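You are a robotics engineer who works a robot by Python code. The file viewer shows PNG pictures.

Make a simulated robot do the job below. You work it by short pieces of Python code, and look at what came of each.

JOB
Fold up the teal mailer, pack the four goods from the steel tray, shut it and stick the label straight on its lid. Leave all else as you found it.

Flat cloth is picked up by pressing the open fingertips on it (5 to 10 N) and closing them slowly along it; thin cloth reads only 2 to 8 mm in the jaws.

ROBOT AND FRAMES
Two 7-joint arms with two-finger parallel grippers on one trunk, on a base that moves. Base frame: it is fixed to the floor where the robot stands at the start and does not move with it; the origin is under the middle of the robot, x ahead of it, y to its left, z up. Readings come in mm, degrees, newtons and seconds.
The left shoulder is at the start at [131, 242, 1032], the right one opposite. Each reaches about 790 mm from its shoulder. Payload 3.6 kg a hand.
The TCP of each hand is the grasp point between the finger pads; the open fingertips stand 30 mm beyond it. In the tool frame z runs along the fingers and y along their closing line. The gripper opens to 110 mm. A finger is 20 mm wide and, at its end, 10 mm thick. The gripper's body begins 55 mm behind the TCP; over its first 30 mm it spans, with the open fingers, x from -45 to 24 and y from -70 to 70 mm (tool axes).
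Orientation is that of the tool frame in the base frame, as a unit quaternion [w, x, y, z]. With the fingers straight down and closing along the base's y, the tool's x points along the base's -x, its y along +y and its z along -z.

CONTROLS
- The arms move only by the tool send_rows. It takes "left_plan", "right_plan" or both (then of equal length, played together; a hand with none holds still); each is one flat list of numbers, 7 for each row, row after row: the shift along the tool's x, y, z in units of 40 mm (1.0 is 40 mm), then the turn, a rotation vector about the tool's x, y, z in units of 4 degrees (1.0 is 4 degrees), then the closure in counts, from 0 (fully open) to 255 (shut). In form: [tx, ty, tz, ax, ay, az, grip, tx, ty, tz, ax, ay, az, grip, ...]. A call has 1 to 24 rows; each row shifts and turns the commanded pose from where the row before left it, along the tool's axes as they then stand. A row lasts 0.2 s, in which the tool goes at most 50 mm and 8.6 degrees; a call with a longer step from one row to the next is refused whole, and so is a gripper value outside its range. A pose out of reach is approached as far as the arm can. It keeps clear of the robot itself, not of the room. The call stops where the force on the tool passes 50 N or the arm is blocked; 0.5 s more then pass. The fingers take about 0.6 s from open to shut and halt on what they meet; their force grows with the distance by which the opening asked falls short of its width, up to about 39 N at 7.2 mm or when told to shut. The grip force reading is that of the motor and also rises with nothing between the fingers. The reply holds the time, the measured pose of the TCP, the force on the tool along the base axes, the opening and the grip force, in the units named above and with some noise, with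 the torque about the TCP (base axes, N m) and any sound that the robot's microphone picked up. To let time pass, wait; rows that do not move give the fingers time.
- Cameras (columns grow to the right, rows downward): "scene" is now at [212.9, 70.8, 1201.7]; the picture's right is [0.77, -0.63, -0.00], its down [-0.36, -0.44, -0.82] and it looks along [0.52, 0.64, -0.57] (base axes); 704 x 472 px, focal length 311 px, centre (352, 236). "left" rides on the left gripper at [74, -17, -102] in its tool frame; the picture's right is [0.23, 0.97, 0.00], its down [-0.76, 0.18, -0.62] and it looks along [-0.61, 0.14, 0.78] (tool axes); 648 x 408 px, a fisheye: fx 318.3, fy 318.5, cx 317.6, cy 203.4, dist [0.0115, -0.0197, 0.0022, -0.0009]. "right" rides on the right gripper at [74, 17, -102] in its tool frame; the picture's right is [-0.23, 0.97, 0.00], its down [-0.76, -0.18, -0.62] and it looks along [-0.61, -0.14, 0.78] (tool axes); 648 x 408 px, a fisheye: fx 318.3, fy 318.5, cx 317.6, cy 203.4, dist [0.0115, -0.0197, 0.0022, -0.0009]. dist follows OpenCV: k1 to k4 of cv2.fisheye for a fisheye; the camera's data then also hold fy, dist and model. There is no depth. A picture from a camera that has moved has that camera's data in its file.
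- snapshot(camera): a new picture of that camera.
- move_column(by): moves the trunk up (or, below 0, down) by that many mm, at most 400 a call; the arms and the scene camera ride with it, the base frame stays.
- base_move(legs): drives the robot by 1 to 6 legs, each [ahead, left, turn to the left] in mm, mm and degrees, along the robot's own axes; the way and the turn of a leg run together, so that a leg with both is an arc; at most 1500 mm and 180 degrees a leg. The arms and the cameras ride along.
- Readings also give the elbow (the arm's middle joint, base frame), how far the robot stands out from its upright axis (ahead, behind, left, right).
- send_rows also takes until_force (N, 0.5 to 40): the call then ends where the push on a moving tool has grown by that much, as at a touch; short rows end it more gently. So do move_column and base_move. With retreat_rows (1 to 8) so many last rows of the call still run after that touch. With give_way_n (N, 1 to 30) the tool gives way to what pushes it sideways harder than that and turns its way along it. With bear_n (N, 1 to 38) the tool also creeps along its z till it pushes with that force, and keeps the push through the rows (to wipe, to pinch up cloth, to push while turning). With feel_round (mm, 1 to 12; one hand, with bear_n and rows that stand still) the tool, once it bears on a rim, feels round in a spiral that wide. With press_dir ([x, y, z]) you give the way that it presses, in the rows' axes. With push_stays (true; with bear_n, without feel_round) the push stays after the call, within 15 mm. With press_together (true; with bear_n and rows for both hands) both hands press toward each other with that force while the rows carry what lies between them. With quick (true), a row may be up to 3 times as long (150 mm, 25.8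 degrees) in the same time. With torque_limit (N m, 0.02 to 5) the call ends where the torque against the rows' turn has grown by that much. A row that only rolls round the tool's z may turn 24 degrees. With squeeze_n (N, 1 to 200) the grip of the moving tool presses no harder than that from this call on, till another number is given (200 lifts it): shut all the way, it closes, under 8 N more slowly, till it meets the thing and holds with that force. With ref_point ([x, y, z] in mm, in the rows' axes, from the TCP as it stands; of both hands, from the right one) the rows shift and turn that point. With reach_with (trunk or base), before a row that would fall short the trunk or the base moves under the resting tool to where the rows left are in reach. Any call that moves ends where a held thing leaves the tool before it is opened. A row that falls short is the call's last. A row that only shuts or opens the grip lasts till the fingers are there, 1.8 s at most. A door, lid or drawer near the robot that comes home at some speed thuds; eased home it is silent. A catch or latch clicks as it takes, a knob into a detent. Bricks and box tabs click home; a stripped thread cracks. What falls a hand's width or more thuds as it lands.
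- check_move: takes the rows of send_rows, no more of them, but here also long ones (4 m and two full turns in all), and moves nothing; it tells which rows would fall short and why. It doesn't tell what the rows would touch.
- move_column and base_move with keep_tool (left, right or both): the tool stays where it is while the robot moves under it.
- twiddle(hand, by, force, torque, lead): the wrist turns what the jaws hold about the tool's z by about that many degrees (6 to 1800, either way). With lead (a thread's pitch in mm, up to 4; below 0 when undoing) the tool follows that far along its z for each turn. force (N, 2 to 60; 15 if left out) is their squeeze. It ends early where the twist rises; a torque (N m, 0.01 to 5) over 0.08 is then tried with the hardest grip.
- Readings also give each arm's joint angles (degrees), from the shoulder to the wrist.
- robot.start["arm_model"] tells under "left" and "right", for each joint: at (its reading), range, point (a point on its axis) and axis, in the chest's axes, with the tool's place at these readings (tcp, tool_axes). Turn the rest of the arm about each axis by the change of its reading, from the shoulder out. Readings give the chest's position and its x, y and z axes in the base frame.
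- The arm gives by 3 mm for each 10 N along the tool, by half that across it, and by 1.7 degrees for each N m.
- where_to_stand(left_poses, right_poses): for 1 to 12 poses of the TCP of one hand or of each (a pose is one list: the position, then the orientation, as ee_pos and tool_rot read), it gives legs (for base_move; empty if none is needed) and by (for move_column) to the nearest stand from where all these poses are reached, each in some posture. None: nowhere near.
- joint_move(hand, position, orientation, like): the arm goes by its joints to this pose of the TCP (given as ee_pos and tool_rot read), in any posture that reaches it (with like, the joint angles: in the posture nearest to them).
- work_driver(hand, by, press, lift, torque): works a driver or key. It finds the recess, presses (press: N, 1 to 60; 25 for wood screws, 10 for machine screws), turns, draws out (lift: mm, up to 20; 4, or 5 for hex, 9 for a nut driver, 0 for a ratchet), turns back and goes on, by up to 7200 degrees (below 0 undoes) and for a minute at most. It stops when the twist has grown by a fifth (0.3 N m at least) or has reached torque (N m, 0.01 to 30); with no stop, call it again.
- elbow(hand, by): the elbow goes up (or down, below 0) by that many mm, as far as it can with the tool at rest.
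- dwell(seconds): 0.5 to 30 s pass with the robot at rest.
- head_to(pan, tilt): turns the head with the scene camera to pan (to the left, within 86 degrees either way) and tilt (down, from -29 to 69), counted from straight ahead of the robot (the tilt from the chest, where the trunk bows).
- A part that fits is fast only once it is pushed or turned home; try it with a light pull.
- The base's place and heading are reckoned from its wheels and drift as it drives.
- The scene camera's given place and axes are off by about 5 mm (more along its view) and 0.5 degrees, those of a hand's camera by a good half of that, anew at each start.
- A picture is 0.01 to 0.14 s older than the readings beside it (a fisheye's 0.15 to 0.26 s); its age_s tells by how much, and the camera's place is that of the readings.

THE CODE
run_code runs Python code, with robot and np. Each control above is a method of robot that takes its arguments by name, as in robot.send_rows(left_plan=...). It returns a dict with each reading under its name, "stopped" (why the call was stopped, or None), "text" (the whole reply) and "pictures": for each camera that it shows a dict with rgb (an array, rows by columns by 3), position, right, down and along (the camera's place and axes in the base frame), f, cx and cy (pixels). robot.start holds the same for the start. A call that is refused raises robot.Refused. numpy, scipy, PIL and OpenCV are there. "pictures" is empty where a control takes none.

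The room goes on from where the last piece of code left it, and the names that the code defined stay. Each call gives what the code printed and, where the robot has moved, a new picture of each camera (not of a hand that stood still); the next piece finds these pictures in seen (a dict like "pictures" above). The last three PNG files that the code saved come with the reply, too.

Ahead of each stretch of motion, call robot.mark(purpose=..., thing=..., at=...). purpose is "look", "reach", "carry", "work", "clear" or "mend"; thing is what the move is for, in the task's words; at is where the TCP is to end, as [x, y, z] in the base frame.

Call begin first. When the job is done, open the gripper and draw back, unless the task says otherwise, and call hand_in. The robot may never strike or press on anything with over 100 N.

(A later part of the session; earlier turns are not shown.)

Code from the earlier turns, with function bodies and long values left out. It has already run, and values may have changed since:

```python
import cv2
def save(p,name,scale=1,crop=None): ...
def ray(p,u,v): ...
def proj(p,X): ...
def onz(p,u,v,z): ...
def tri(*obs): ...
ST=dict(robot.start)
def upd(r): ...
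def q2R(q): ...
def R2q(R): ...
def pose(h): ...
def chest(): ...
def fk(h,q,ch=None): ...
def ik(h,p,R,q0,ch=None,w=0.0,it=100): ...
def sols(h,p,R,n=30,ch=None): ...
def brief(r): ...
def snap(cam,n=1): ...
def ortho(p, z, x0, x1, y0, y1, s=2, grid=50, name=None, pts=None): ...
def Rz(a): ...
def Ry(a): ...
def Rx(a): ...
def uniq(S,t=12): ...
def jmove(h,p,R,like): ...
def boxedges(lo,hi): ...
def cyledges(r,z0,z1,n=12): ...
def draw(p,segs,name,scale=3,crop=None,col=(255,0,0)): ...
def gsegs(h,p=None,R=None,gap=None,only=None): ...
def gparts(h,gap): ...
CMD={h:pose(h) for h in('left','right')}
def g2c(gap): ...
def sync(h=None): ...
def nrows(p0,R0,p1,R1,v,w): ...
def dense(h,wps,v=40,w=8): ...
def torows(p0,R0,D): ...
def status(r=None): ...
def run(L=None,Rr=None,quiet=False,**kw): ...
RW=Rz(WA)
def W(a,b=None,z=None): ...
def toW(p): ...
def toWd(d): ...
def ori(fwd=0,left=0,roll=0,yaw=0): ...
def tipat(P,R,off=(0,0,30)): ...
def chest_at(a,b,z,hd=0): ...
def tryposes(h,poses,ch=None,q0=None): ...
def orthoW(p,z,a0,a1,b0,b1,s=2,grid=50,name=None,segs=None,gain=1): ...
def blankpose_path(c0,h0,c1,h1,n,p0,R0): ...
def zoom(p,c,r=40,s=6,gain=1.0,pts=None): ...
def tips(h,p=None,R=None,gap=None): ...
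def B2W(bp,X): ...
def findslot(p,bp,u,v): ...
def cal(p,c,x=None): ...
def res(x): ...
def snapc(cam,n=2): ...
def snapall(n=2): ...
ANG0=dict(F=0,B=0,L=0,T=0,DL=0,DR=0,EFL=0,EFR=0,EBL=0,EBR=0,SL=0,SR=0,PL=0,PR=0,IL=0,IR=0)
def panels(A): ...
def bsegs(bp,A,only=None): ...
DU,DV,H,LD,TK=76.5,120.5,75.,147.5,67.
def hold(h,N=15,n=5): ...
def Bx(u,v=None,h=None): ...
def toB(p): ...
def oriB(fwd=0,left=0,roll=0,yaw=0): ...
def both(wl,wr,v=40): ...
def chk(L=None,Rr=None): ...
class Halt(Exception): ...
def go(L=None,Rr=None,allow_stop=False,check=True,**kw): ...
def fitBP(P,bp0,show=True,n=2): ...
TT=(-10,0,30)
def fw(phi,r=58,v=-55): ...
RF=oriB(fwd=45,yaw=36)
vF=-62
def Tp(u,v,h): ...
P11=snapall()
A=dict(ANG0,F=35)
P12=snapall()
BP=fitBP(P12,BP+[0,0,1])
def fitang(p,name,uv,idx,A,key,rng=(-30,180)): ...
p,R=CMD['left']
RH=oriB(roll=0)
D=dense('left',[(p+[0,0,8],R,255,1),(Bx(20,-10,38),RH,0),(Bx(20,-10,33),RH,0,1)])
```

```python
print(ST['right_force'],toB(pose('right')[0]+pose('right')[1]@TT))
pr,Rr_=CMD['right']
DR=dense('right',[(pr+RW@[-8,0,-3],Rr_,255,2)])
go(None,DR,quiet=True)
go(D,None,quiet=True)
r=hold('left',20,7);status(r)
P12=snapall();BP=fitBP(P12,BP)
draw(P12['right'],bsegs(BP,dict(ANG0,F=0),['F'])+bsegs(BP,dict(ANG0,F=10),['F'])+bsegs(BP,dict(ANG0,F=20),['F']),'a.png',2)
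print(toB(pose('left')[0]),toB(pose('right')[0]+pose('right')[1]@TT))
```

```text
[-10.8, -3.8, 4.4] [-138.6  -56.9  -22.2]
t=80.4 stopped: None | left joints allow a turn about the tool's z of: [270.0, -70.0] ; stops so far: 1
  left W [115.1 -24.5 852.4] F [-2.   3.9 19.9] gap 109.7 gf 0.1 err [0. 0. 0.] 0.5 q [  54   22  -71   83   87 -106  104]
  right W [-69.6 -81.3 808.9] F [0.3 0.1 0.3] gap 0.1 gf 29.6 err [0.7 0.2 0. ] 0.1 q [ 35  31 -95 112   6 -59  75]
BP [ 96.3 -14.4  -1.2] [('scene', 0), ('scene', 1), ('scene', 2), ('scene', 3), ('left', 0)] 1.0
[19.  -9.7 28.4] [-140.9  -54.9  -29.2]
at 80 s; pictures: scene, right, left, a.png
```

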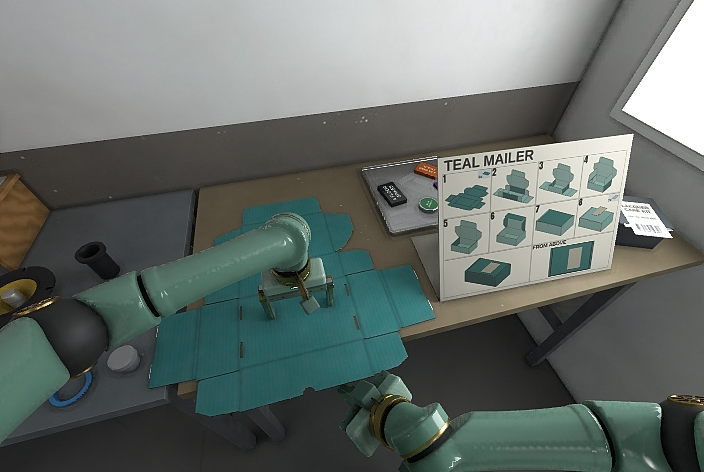

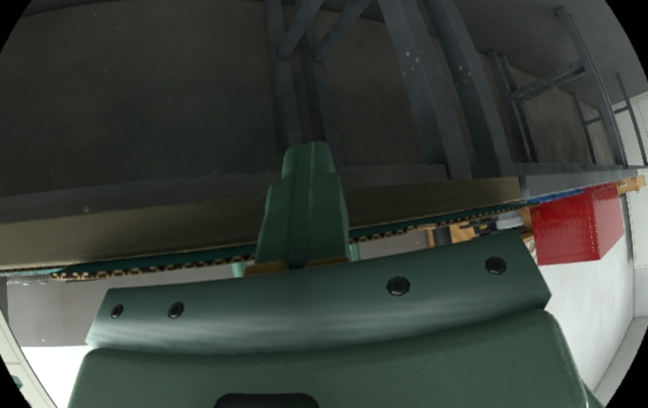

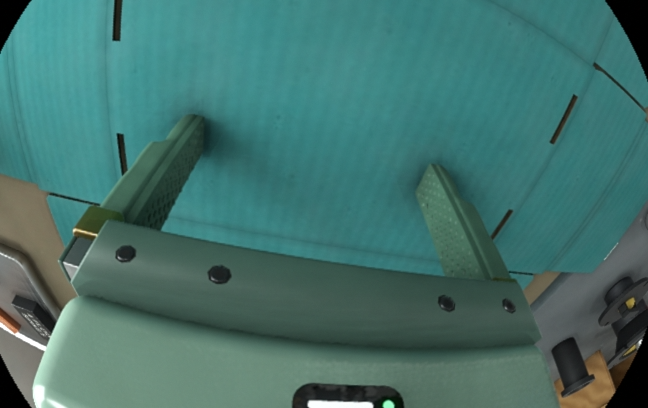

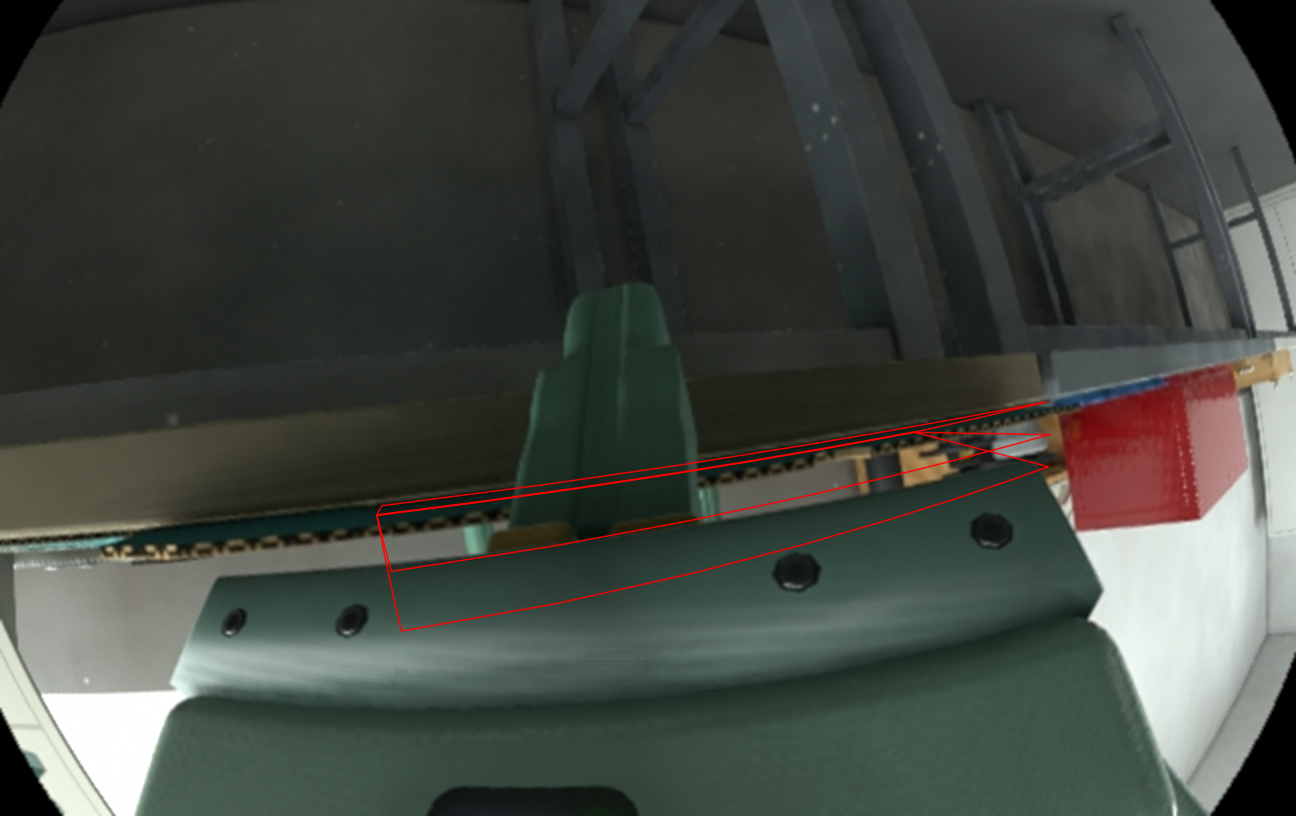

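```python
from scipy.spatial import cKDTree
def boxpts(lo,hi,d=5):
    ax=[np.linspace(a,b,max(2,int(np.ceil((b-a)/d))+1)) for a,b in zip(lo,hi)]
    G=np.stack(np.meshgrid(*ax,indexing='ij'),-1).reshape(-1,3)
    m=np.zeros(len(G),bool)
    for i in range(3): m|=(G[:,i]==ax[i][0])|(G[:,i]==ax[i][-1])
    return G[m]
def cylpts(r,z0,z1,d=8):
    return np.array([[r*np.cos(a),r*np.sin(a),z] for z in np.arange(z0,z1+1,d) for a in np.arange(0,2*np.pi,d/r)])
_GC={}
def gcloud(h,gap):
    key=(h,round(gap))
    if key not in _GC:
        s=1 if h=='right' else -1;g=gap/2
        _GC[key]={'f+':np.r_[boxpts([-10,g,5],[10,g+10,30],3),boxpts([-11,g,-55],[11,g+15,5],4)],'f-':np.r_[boxpts([-10,-g-10,5],[10,-g,30],3),boxpts([-11,-g-15,-55],[11,-g,5],4)],
          'body':np.r_[boxpts([-24,-54,-115],[24,54,-55]),boxpts([-45,-22,-115],[-24,22,-60]),boxpts([-11,-g-15,-75],[11,g+15,-55])],'wrist':cylpts(42,-235,-115),
          'cam':np.r_[boxpts([64,s*17-16,-132],[100,s*17+16,-93]),boxpts([35,s*10-8,-135],[75,s*10+8,-112])]}
    return _GC[key]
def gworld(h,p,R,gap): return {k:p+P@R.T for k,P in gcloud(h,gap).items()}
def hh(pl,Rl,gl,pr,Rr,gr):
    a=gworld('left',pl,Rl,gl);b=gworld('right',pr,Rr,gr);best=(1e9,)
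    for ka in a:
        t=cKDTree(a[ka])
        for kb in b:
            d=t.query(b[kb])[0].min()
            if d<best[0]:best=(round(d,1),ka,kb)
    return best
from matplotlib.path import Path as MPath
```

```text
Traceback (most recent call last):
  File "code42", line 29, in <module>
    from matplotlib.path import Path as MPath
ModuleNotFoundError: No module named 'matplotlib'
at 80 s; pictures: none, as the robot has not moved
```

```python
def polypts(P,d=4):
    o=P[0];n=np.cross(P[1]-P[0],P[2]-P[1]);n/=np.linalg.norm(n);e1=(P[1]-P[0])/np.linalg.norm(P[1]-P[0]);e2=np.cross(n,e1)
    Q=np.c_[(P-o)@e1,(P-o)@e2].astype(np.float32);out=[]
    for i in range(len(P)):
        a,b=P[i],P[(i+1)%len(P)];out+=list(np.linspace(a,b,int(np.linalg.norm(b-a)/2)+2))
    G=np.stack(np.meshgrid(np.arange(Q[:,0].min(),Q[:,0].max(),d),np.arange(Q[:,1].min(),Q[:,1].max(),d)),-1).reshape(-1,2)
    m=np.array([cv2.pointPolygonTest(Q,(float(a),float(b)),False)>0 for a,b in G])
    return np.r_[np.array(out),o+G[m,:1]*e1+G[m,1:]*e2]
FLAT={n:polypts(P) for n,(P,_,_) in panels(ANG0).items()}
def clear(h,p,R,gap,A,lim=12,bp=None,skip=()):
    G=gworld(h,p,R,gap);T={k:cKDTree(v) for k,v in G.items()};out=[]
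    for n,(_,Rp,tp) in panels(A).items():
        if n in skip: continue
        X=B2W(BP if bp is None else bp,FLAT[n]@Rp.T+tp)
        for k in T:
            d=T[k].query(X,distance_upper_bound=lim)[0].min()
            if d<lim: out.append('%s/%s %.0f'%(k,n,d))
    zm=min(v[:,2].min() for k,v in G.items() if k[0]!='f')
    if zm<835: out.append('low %.0f'%zm)
    return out
vF=-70;RF=oriB(fwd=45,yaw=34)
print(hh(*pose('left'),110,fw(124,56,vF),RF,0),clear('right',fw(124,56,vF),RF,0,dict(ANG0,F=124)),clear('left',*pose('left'),110,dict(ANG0,F=124)))
D=dense('right',[(Tp(-134,vF,-24),RF,255,1)]+[(fw(a,r=57,v=vF),RF,255,1) for a in np.linspace(-10,124,13)])
robot.mark(purpose="work",thing="teal mailer front wall",at=list(fw(124,v=vF)))
r=go(None,D+[D[-1]]*4)
P11=snapall();BP=fitBP(P11,BP)
draw(P11['scene'],bsegs(BP,dict(ANG0,F=124)),'a.png',4,(130,270,450,440))
```

```text
(np.float64(32.5), 'cam', 'body') ['f+/F 0', 'f-/F 0'] ['f+/base 1', 'f-/base 1']
t=84.1 stopped: None | right joints allow a turn about the tool's z of: [170.0, -310.0] ; stops so far: 1
  left W [115.7 -25.  852.4] F [ 0.5  3.3 21.4] gap 109.7 gf 0.2 err [ 0.6 -0.5  0. ] 0.4 q [  54   22  -71   83   86 -106  104]
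  right W [ 26.1 -98.1 886.3] F [-4.7 -0.6 -1. ] gap 0.1 gf 31.0 err [-0.4  0.7  0.9] 0.1 q [ 52  30 -91 112  30 -59  66]
BP [ 97.2 -14.9  -0.9] [('scene', 1), ('scene', 3)] 0.0
at 84 s; pictures: scene, right, a.png
```

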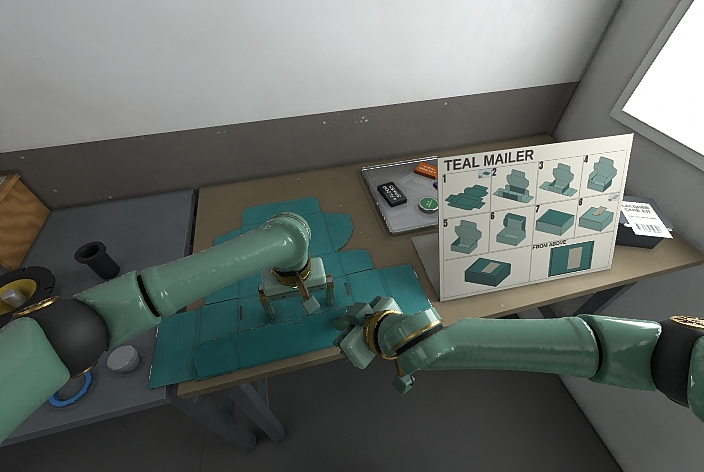

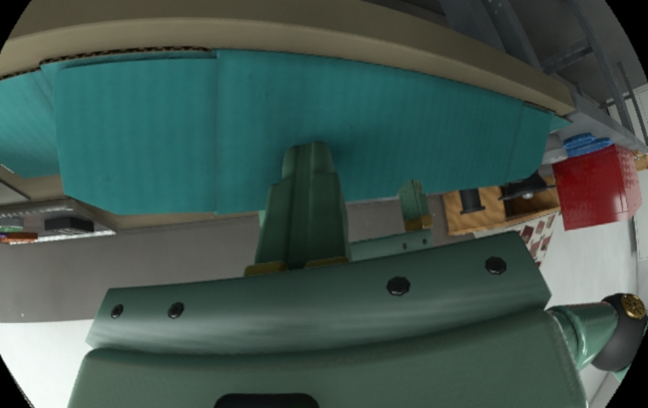

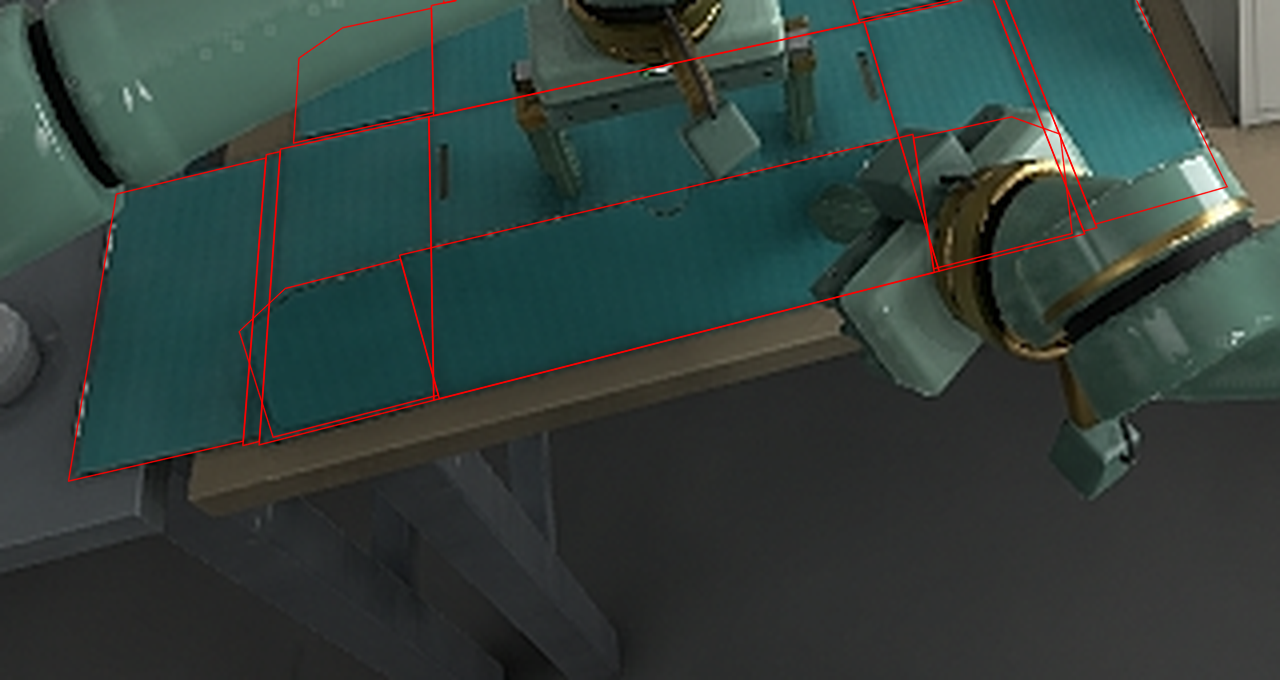

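```python
robot.mark(purpose="clear",thing="teal mailer front wall",at=list(fw(62,60,vF)))
r=go(None,dense('right',[(fw(a,r=58,v=vF),RF,255,1) for a in(110,95,80,65)]))
P11=snapall()
segs=[]
for a in(60,70,80,90,100):
    P=B2W(BP,panels(dict(ANG0,F=a))['F'][0]);segs+=[(P[2],P[3]),(P[1],P[2])]
draw(P11['scene'],segs,'a.png',4,(130,270,450,440))
```

```text
t=85.9 stopped: None | right joints allow a turn about the tool's z of: [170.0, -310.0] ; stops so far: 1
  left W [115.7 -25.  852.4] F [-1.   2.1 18.8] gap 109.7 gf 0.1 err [ 0.6 -0.5  0. ] 0.4 q [  54   22  -71   83   87 -106  104]
  right W [-26.6 -98.5 892.3] F [-1.4  0.1  0.2] gap 0.1 gf 30.3 err [2.1 0.2 1.6] 0.1 q [ 46  34 -91 122  25 -66  70]
at 86 s; pictures: scene, right, a.png
```

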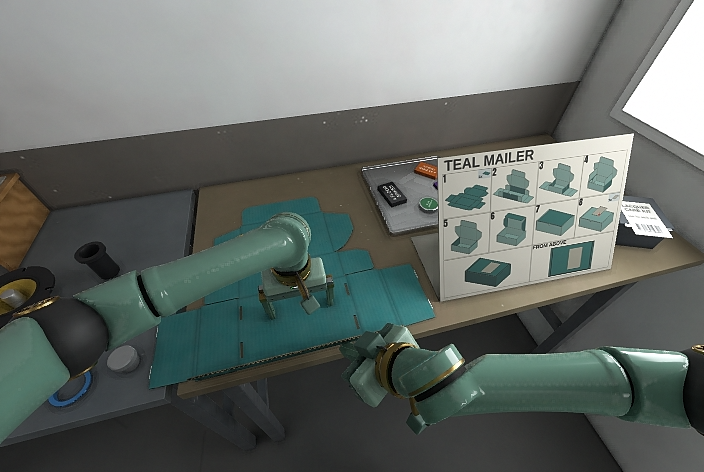

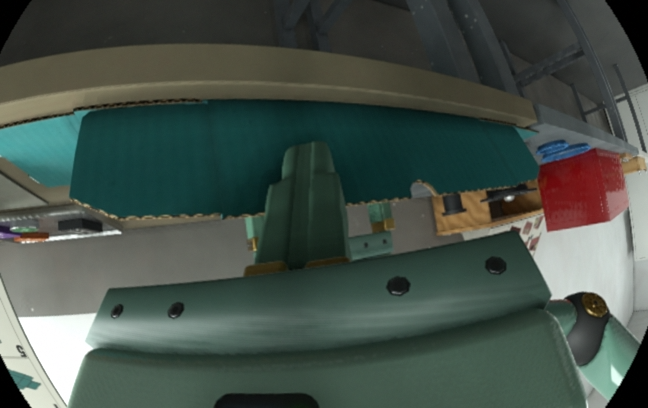

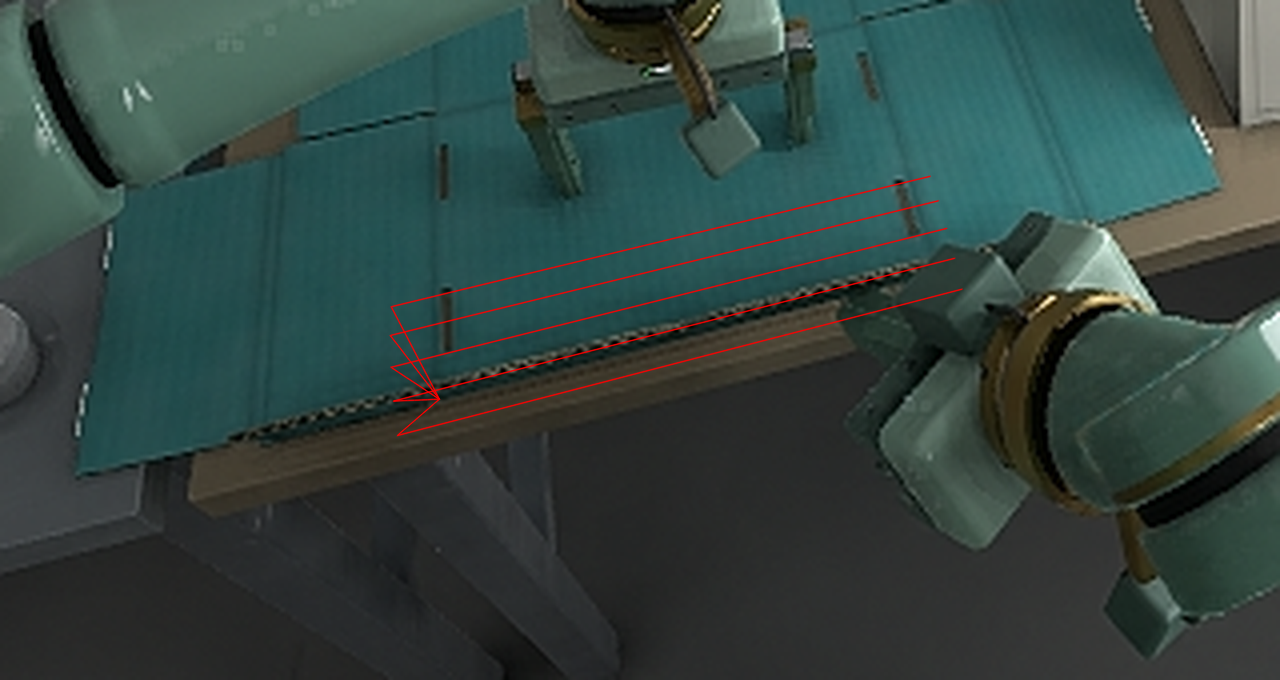

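```python
r=go(None,dense('right',[(fw(a,r=60,v=vF),RF,255,1) for a in(52,38)]))
P11=snapall()
def fanF(p,name,angs=range(30,101,10),**kw):
    segs=[]
    for a in angs:
        P=B2W(BP,panels(dict(ANG0,F=a))['F'][0]);segs+=[(P[2],P[3])]
    draw(p,segs,name,**kw)
fanF(P11['scene'],'a.png',scale=4,crop=(130,270,450,440));fanF(P11['right'],'b.png',scale=2)
```

```text
t=86.7 stopped: None | right joints allow a turn about the tool's z of: [180.0, -310.0] ; stops so far: 1
  left W [117.8 -25.1 852.1] F [ 0.5  2.  19.2] gap 109.7 gf 0.0 err [ 2.7 -0.5 -0.3] 0.4 q [  54   22  -71   83   87 -106  104]
  right W [-48.2 -98.2 876.1] F [-0.1 -0.5  1.1] gap 0.1 gf 30.2 err [3.2 0.1 1. ] 0.2 q [ 42  35 -92 123  19 -66  72]
at 87 s; pictures: scene, right, a.png, b.png
```

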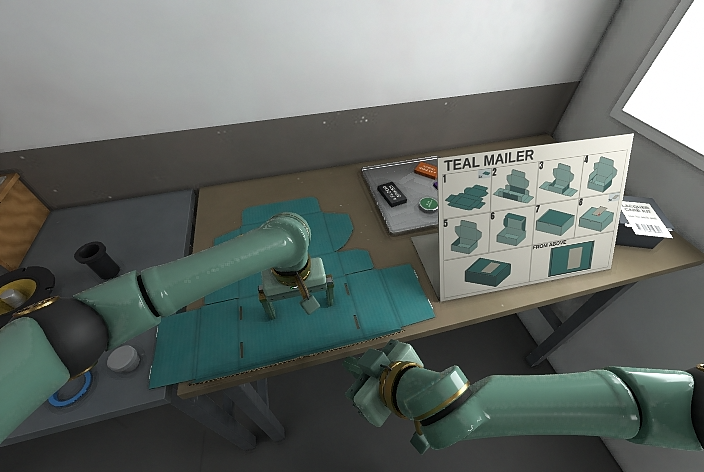

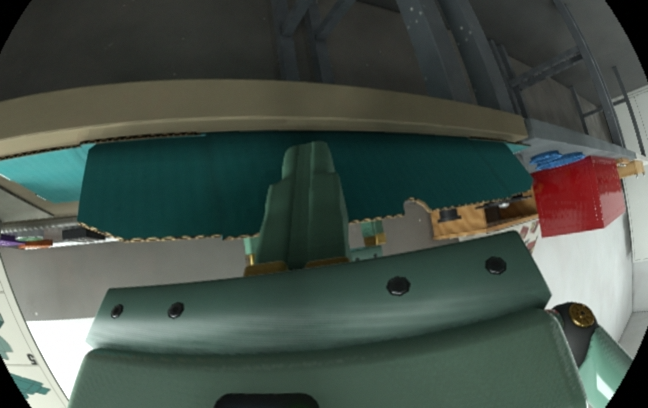

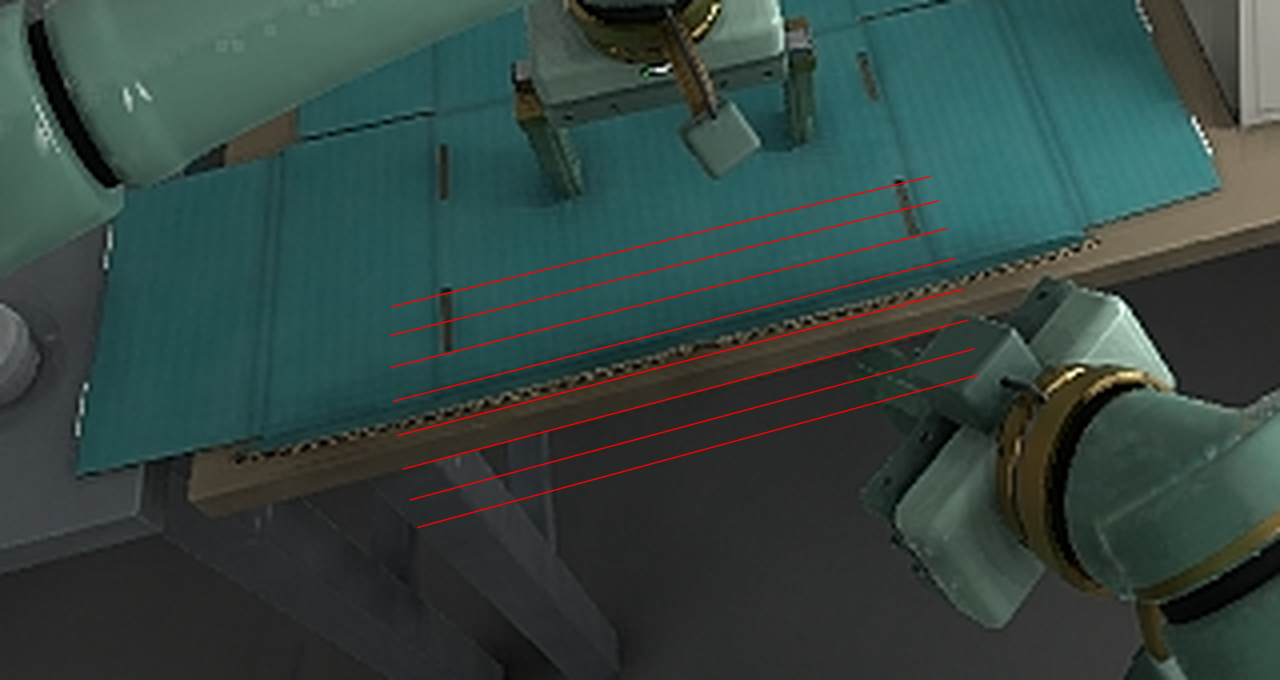

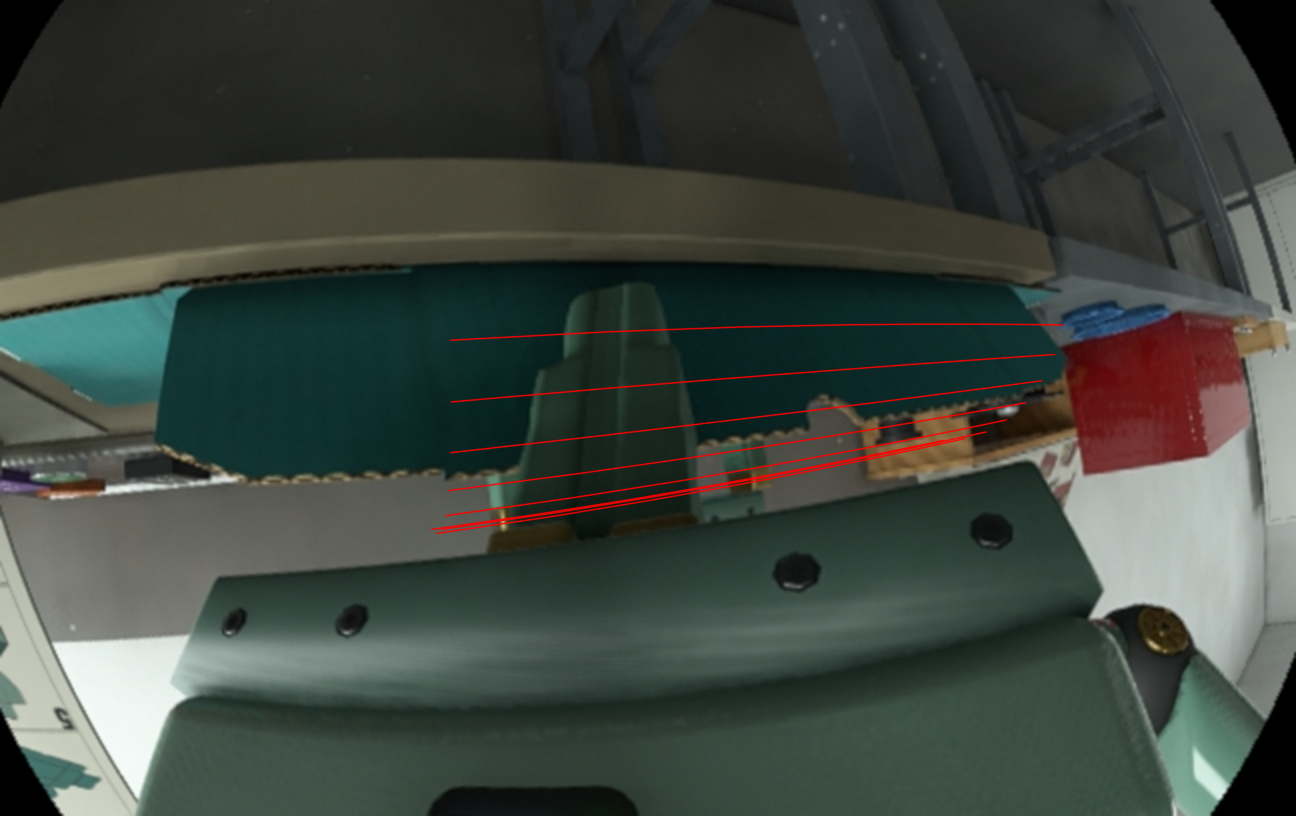

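```python
def tipset(gap=0,which='both'):
    g=gap/2;P=[]
    for s in((1,-1) if which=='both' else (which,)):
        P+=[(x,s*y,30) for x in(-9,9) for y in(g,g+9.5)]
    return np.array(P,float)
def touch(A,name,uv,R,side=-1,gap=0,which='both',t=2.5,off=0):
    """TCP so that the finger end touches the panel's outer (side -1) or inner (+1) face at flat point uv"""
    _,Rp,tp=panels(A)[name];X=Bx(Rp@[uv[0],uv[1],0]+tp);n=side*(RW@Rz(BP[2])@Rp[:,2])
    T=tipset(gap,which)@R.T;c=T.mean(0)
    return X+n*((t if side<0 else 0)+off+((c-T)@n).max())-c
vF=-78
path=[(touch(dict(ANG0,F=a),'F',(-DU-r_,vF),RF),RF,255,1) for a,r_ in zip((55,70,85,100,115,128,140,150,158,165),(52,52,52,52,52,52,52,52,52,52))]
print(hh(*pose('left'),110,path[-1][0],RF,0),clear('right',path[-1][0],RF,0,dict(ANG0,F=165)),clear('left',*pose('left'),110,dict(ANG0,F=165)))
robot.mark(purpose="work",thing="teal mailer front wall",at=list(path[-1][0]))
D=dense('right',path)
r=go(None,D+[D[-1]]*8,allow_stop=True)
P11=snapall();draw(P11['scene'],bsegs(BP,dict(ANG0,F=165)),'a.png',4,(130,270,450,440))
```

```text
(np.float64(26.8), 'f-', 'f-') ['f+/F 3', 'f-/F 3'] ['f+/base 1', 'f-/base 1']
t=90.4 stopped: None | right joints allow a turn about the tool's z of: [170.0, -310.0] ; stops so far: 1
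  left W [117.8 -25.3 852.1] F [ 2.   2.2 21.1] gap 109.6 gf 0.1 err [ 2.7 -0.7 -0.3] 0.4 q [  54   22  -71   83   86 -105  104]
  right W [  48.1 -104.7  873.3] F [-11.5  -1.   13.6] gap 0.1 gf 30.3 err [-1.6 -0.7  6.3] 0.2 q [ 53  28 -90 106  30 -53  62]
at 91 s; pictures: scene, right, a.png
```

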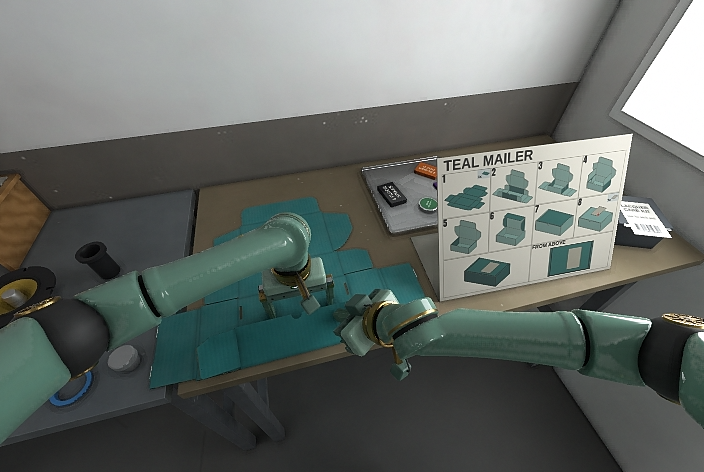

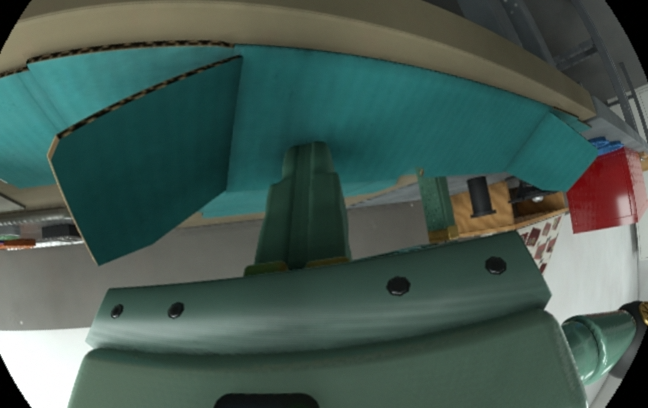

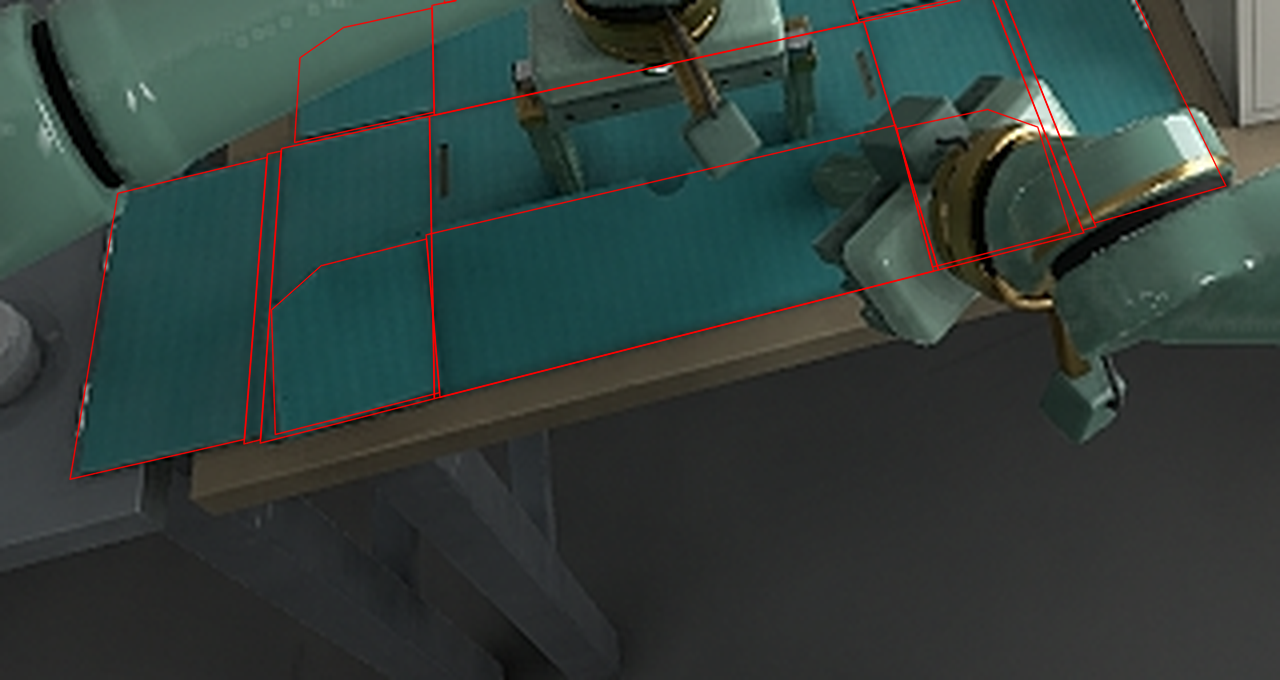

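```python
segs=bsegs(BP,dict(ANG0,F=152,EFR=-30,EFL=-20),['F','EFR','EFL'])
draw(P11['right'],segs,'a.png',2)
draw(P11['scene'],segs,'b.png',6,(170,290,400,400))
save(P11['scene'],'c.png',6,(170,290,400,400))
```

```text
at 91 s; pictures: a.png, b.png, c.png
```

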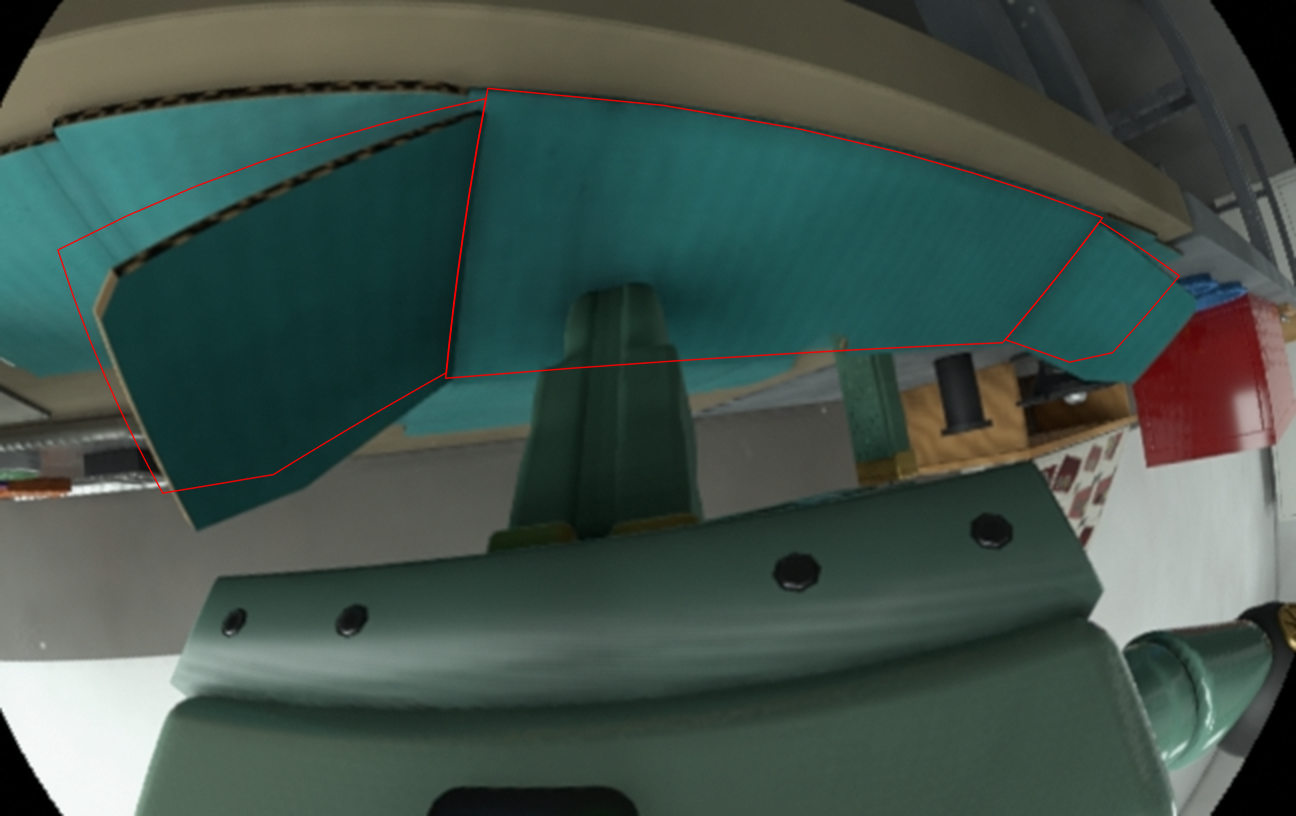

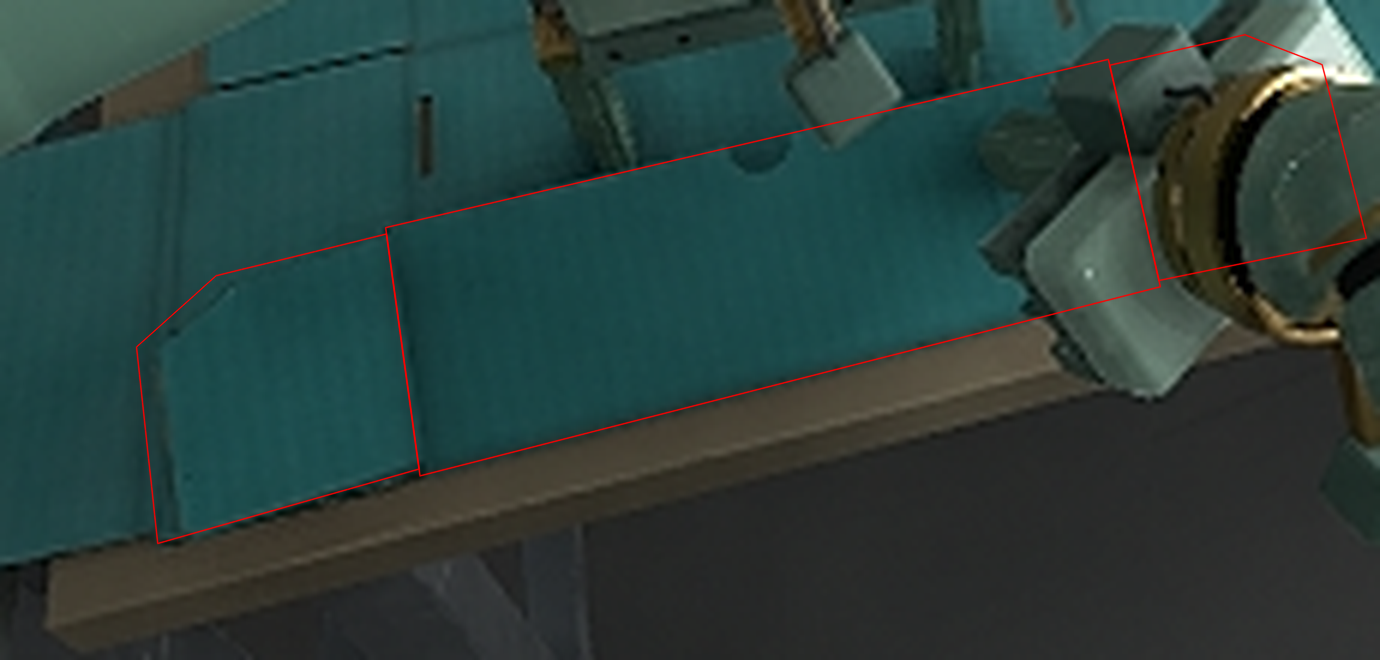

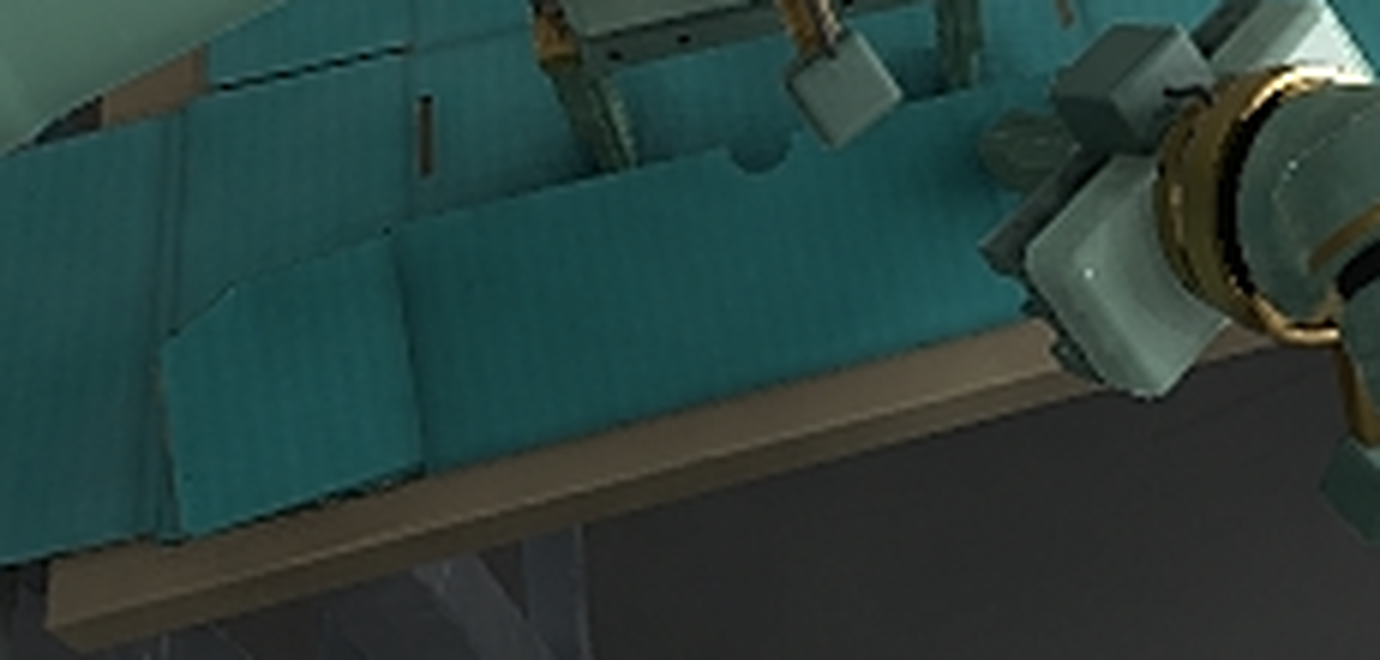

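```python
path=[(touch(dict(ANG0,F=a),'F',(-DU-r_,vF),RF),RF,255,1) for a,r_ in zip((150,138,124,110,95,80,64),(52,52,52,52,52,54,58))]
robot.mark(purpose="clear",thing="teal mailer front wall",at=list(path[-1][0]))
r=go(None,dense('right',path))
P11=snapall()
fanF(P11['scene'],'a.png',angs=range(60,101,10),scale=4,crop=(130,270,450,440));draw(P11['right'],bsegs(BP,dict(ANG0,F=80),['F','EFR','EFL']),'b.png',2)
```

```text
t=92.4 stopped: None | right joints allow a turn about the tool's z of: [170.0, -310.0] ; stops so far: 1
  left W [117.9 -25.3 852.1] F [-0.7  3.7 21.6] gap 109.7 gf 0.1 err [ 2.8 -0.7 -0.3] 0.6 q [  54   22  -71   83   86 -105  104]
  right W [ -36.6 -102.9  891.8] F [0.2 1.1 1.3] gap 0.1 gf 30.0 err [ 0.4 -0.3  0.9] 0.3 q [ 46  35 -92 124  24 -66  71]
at 92 s; pictures: scene, right, a.png, b.png
```

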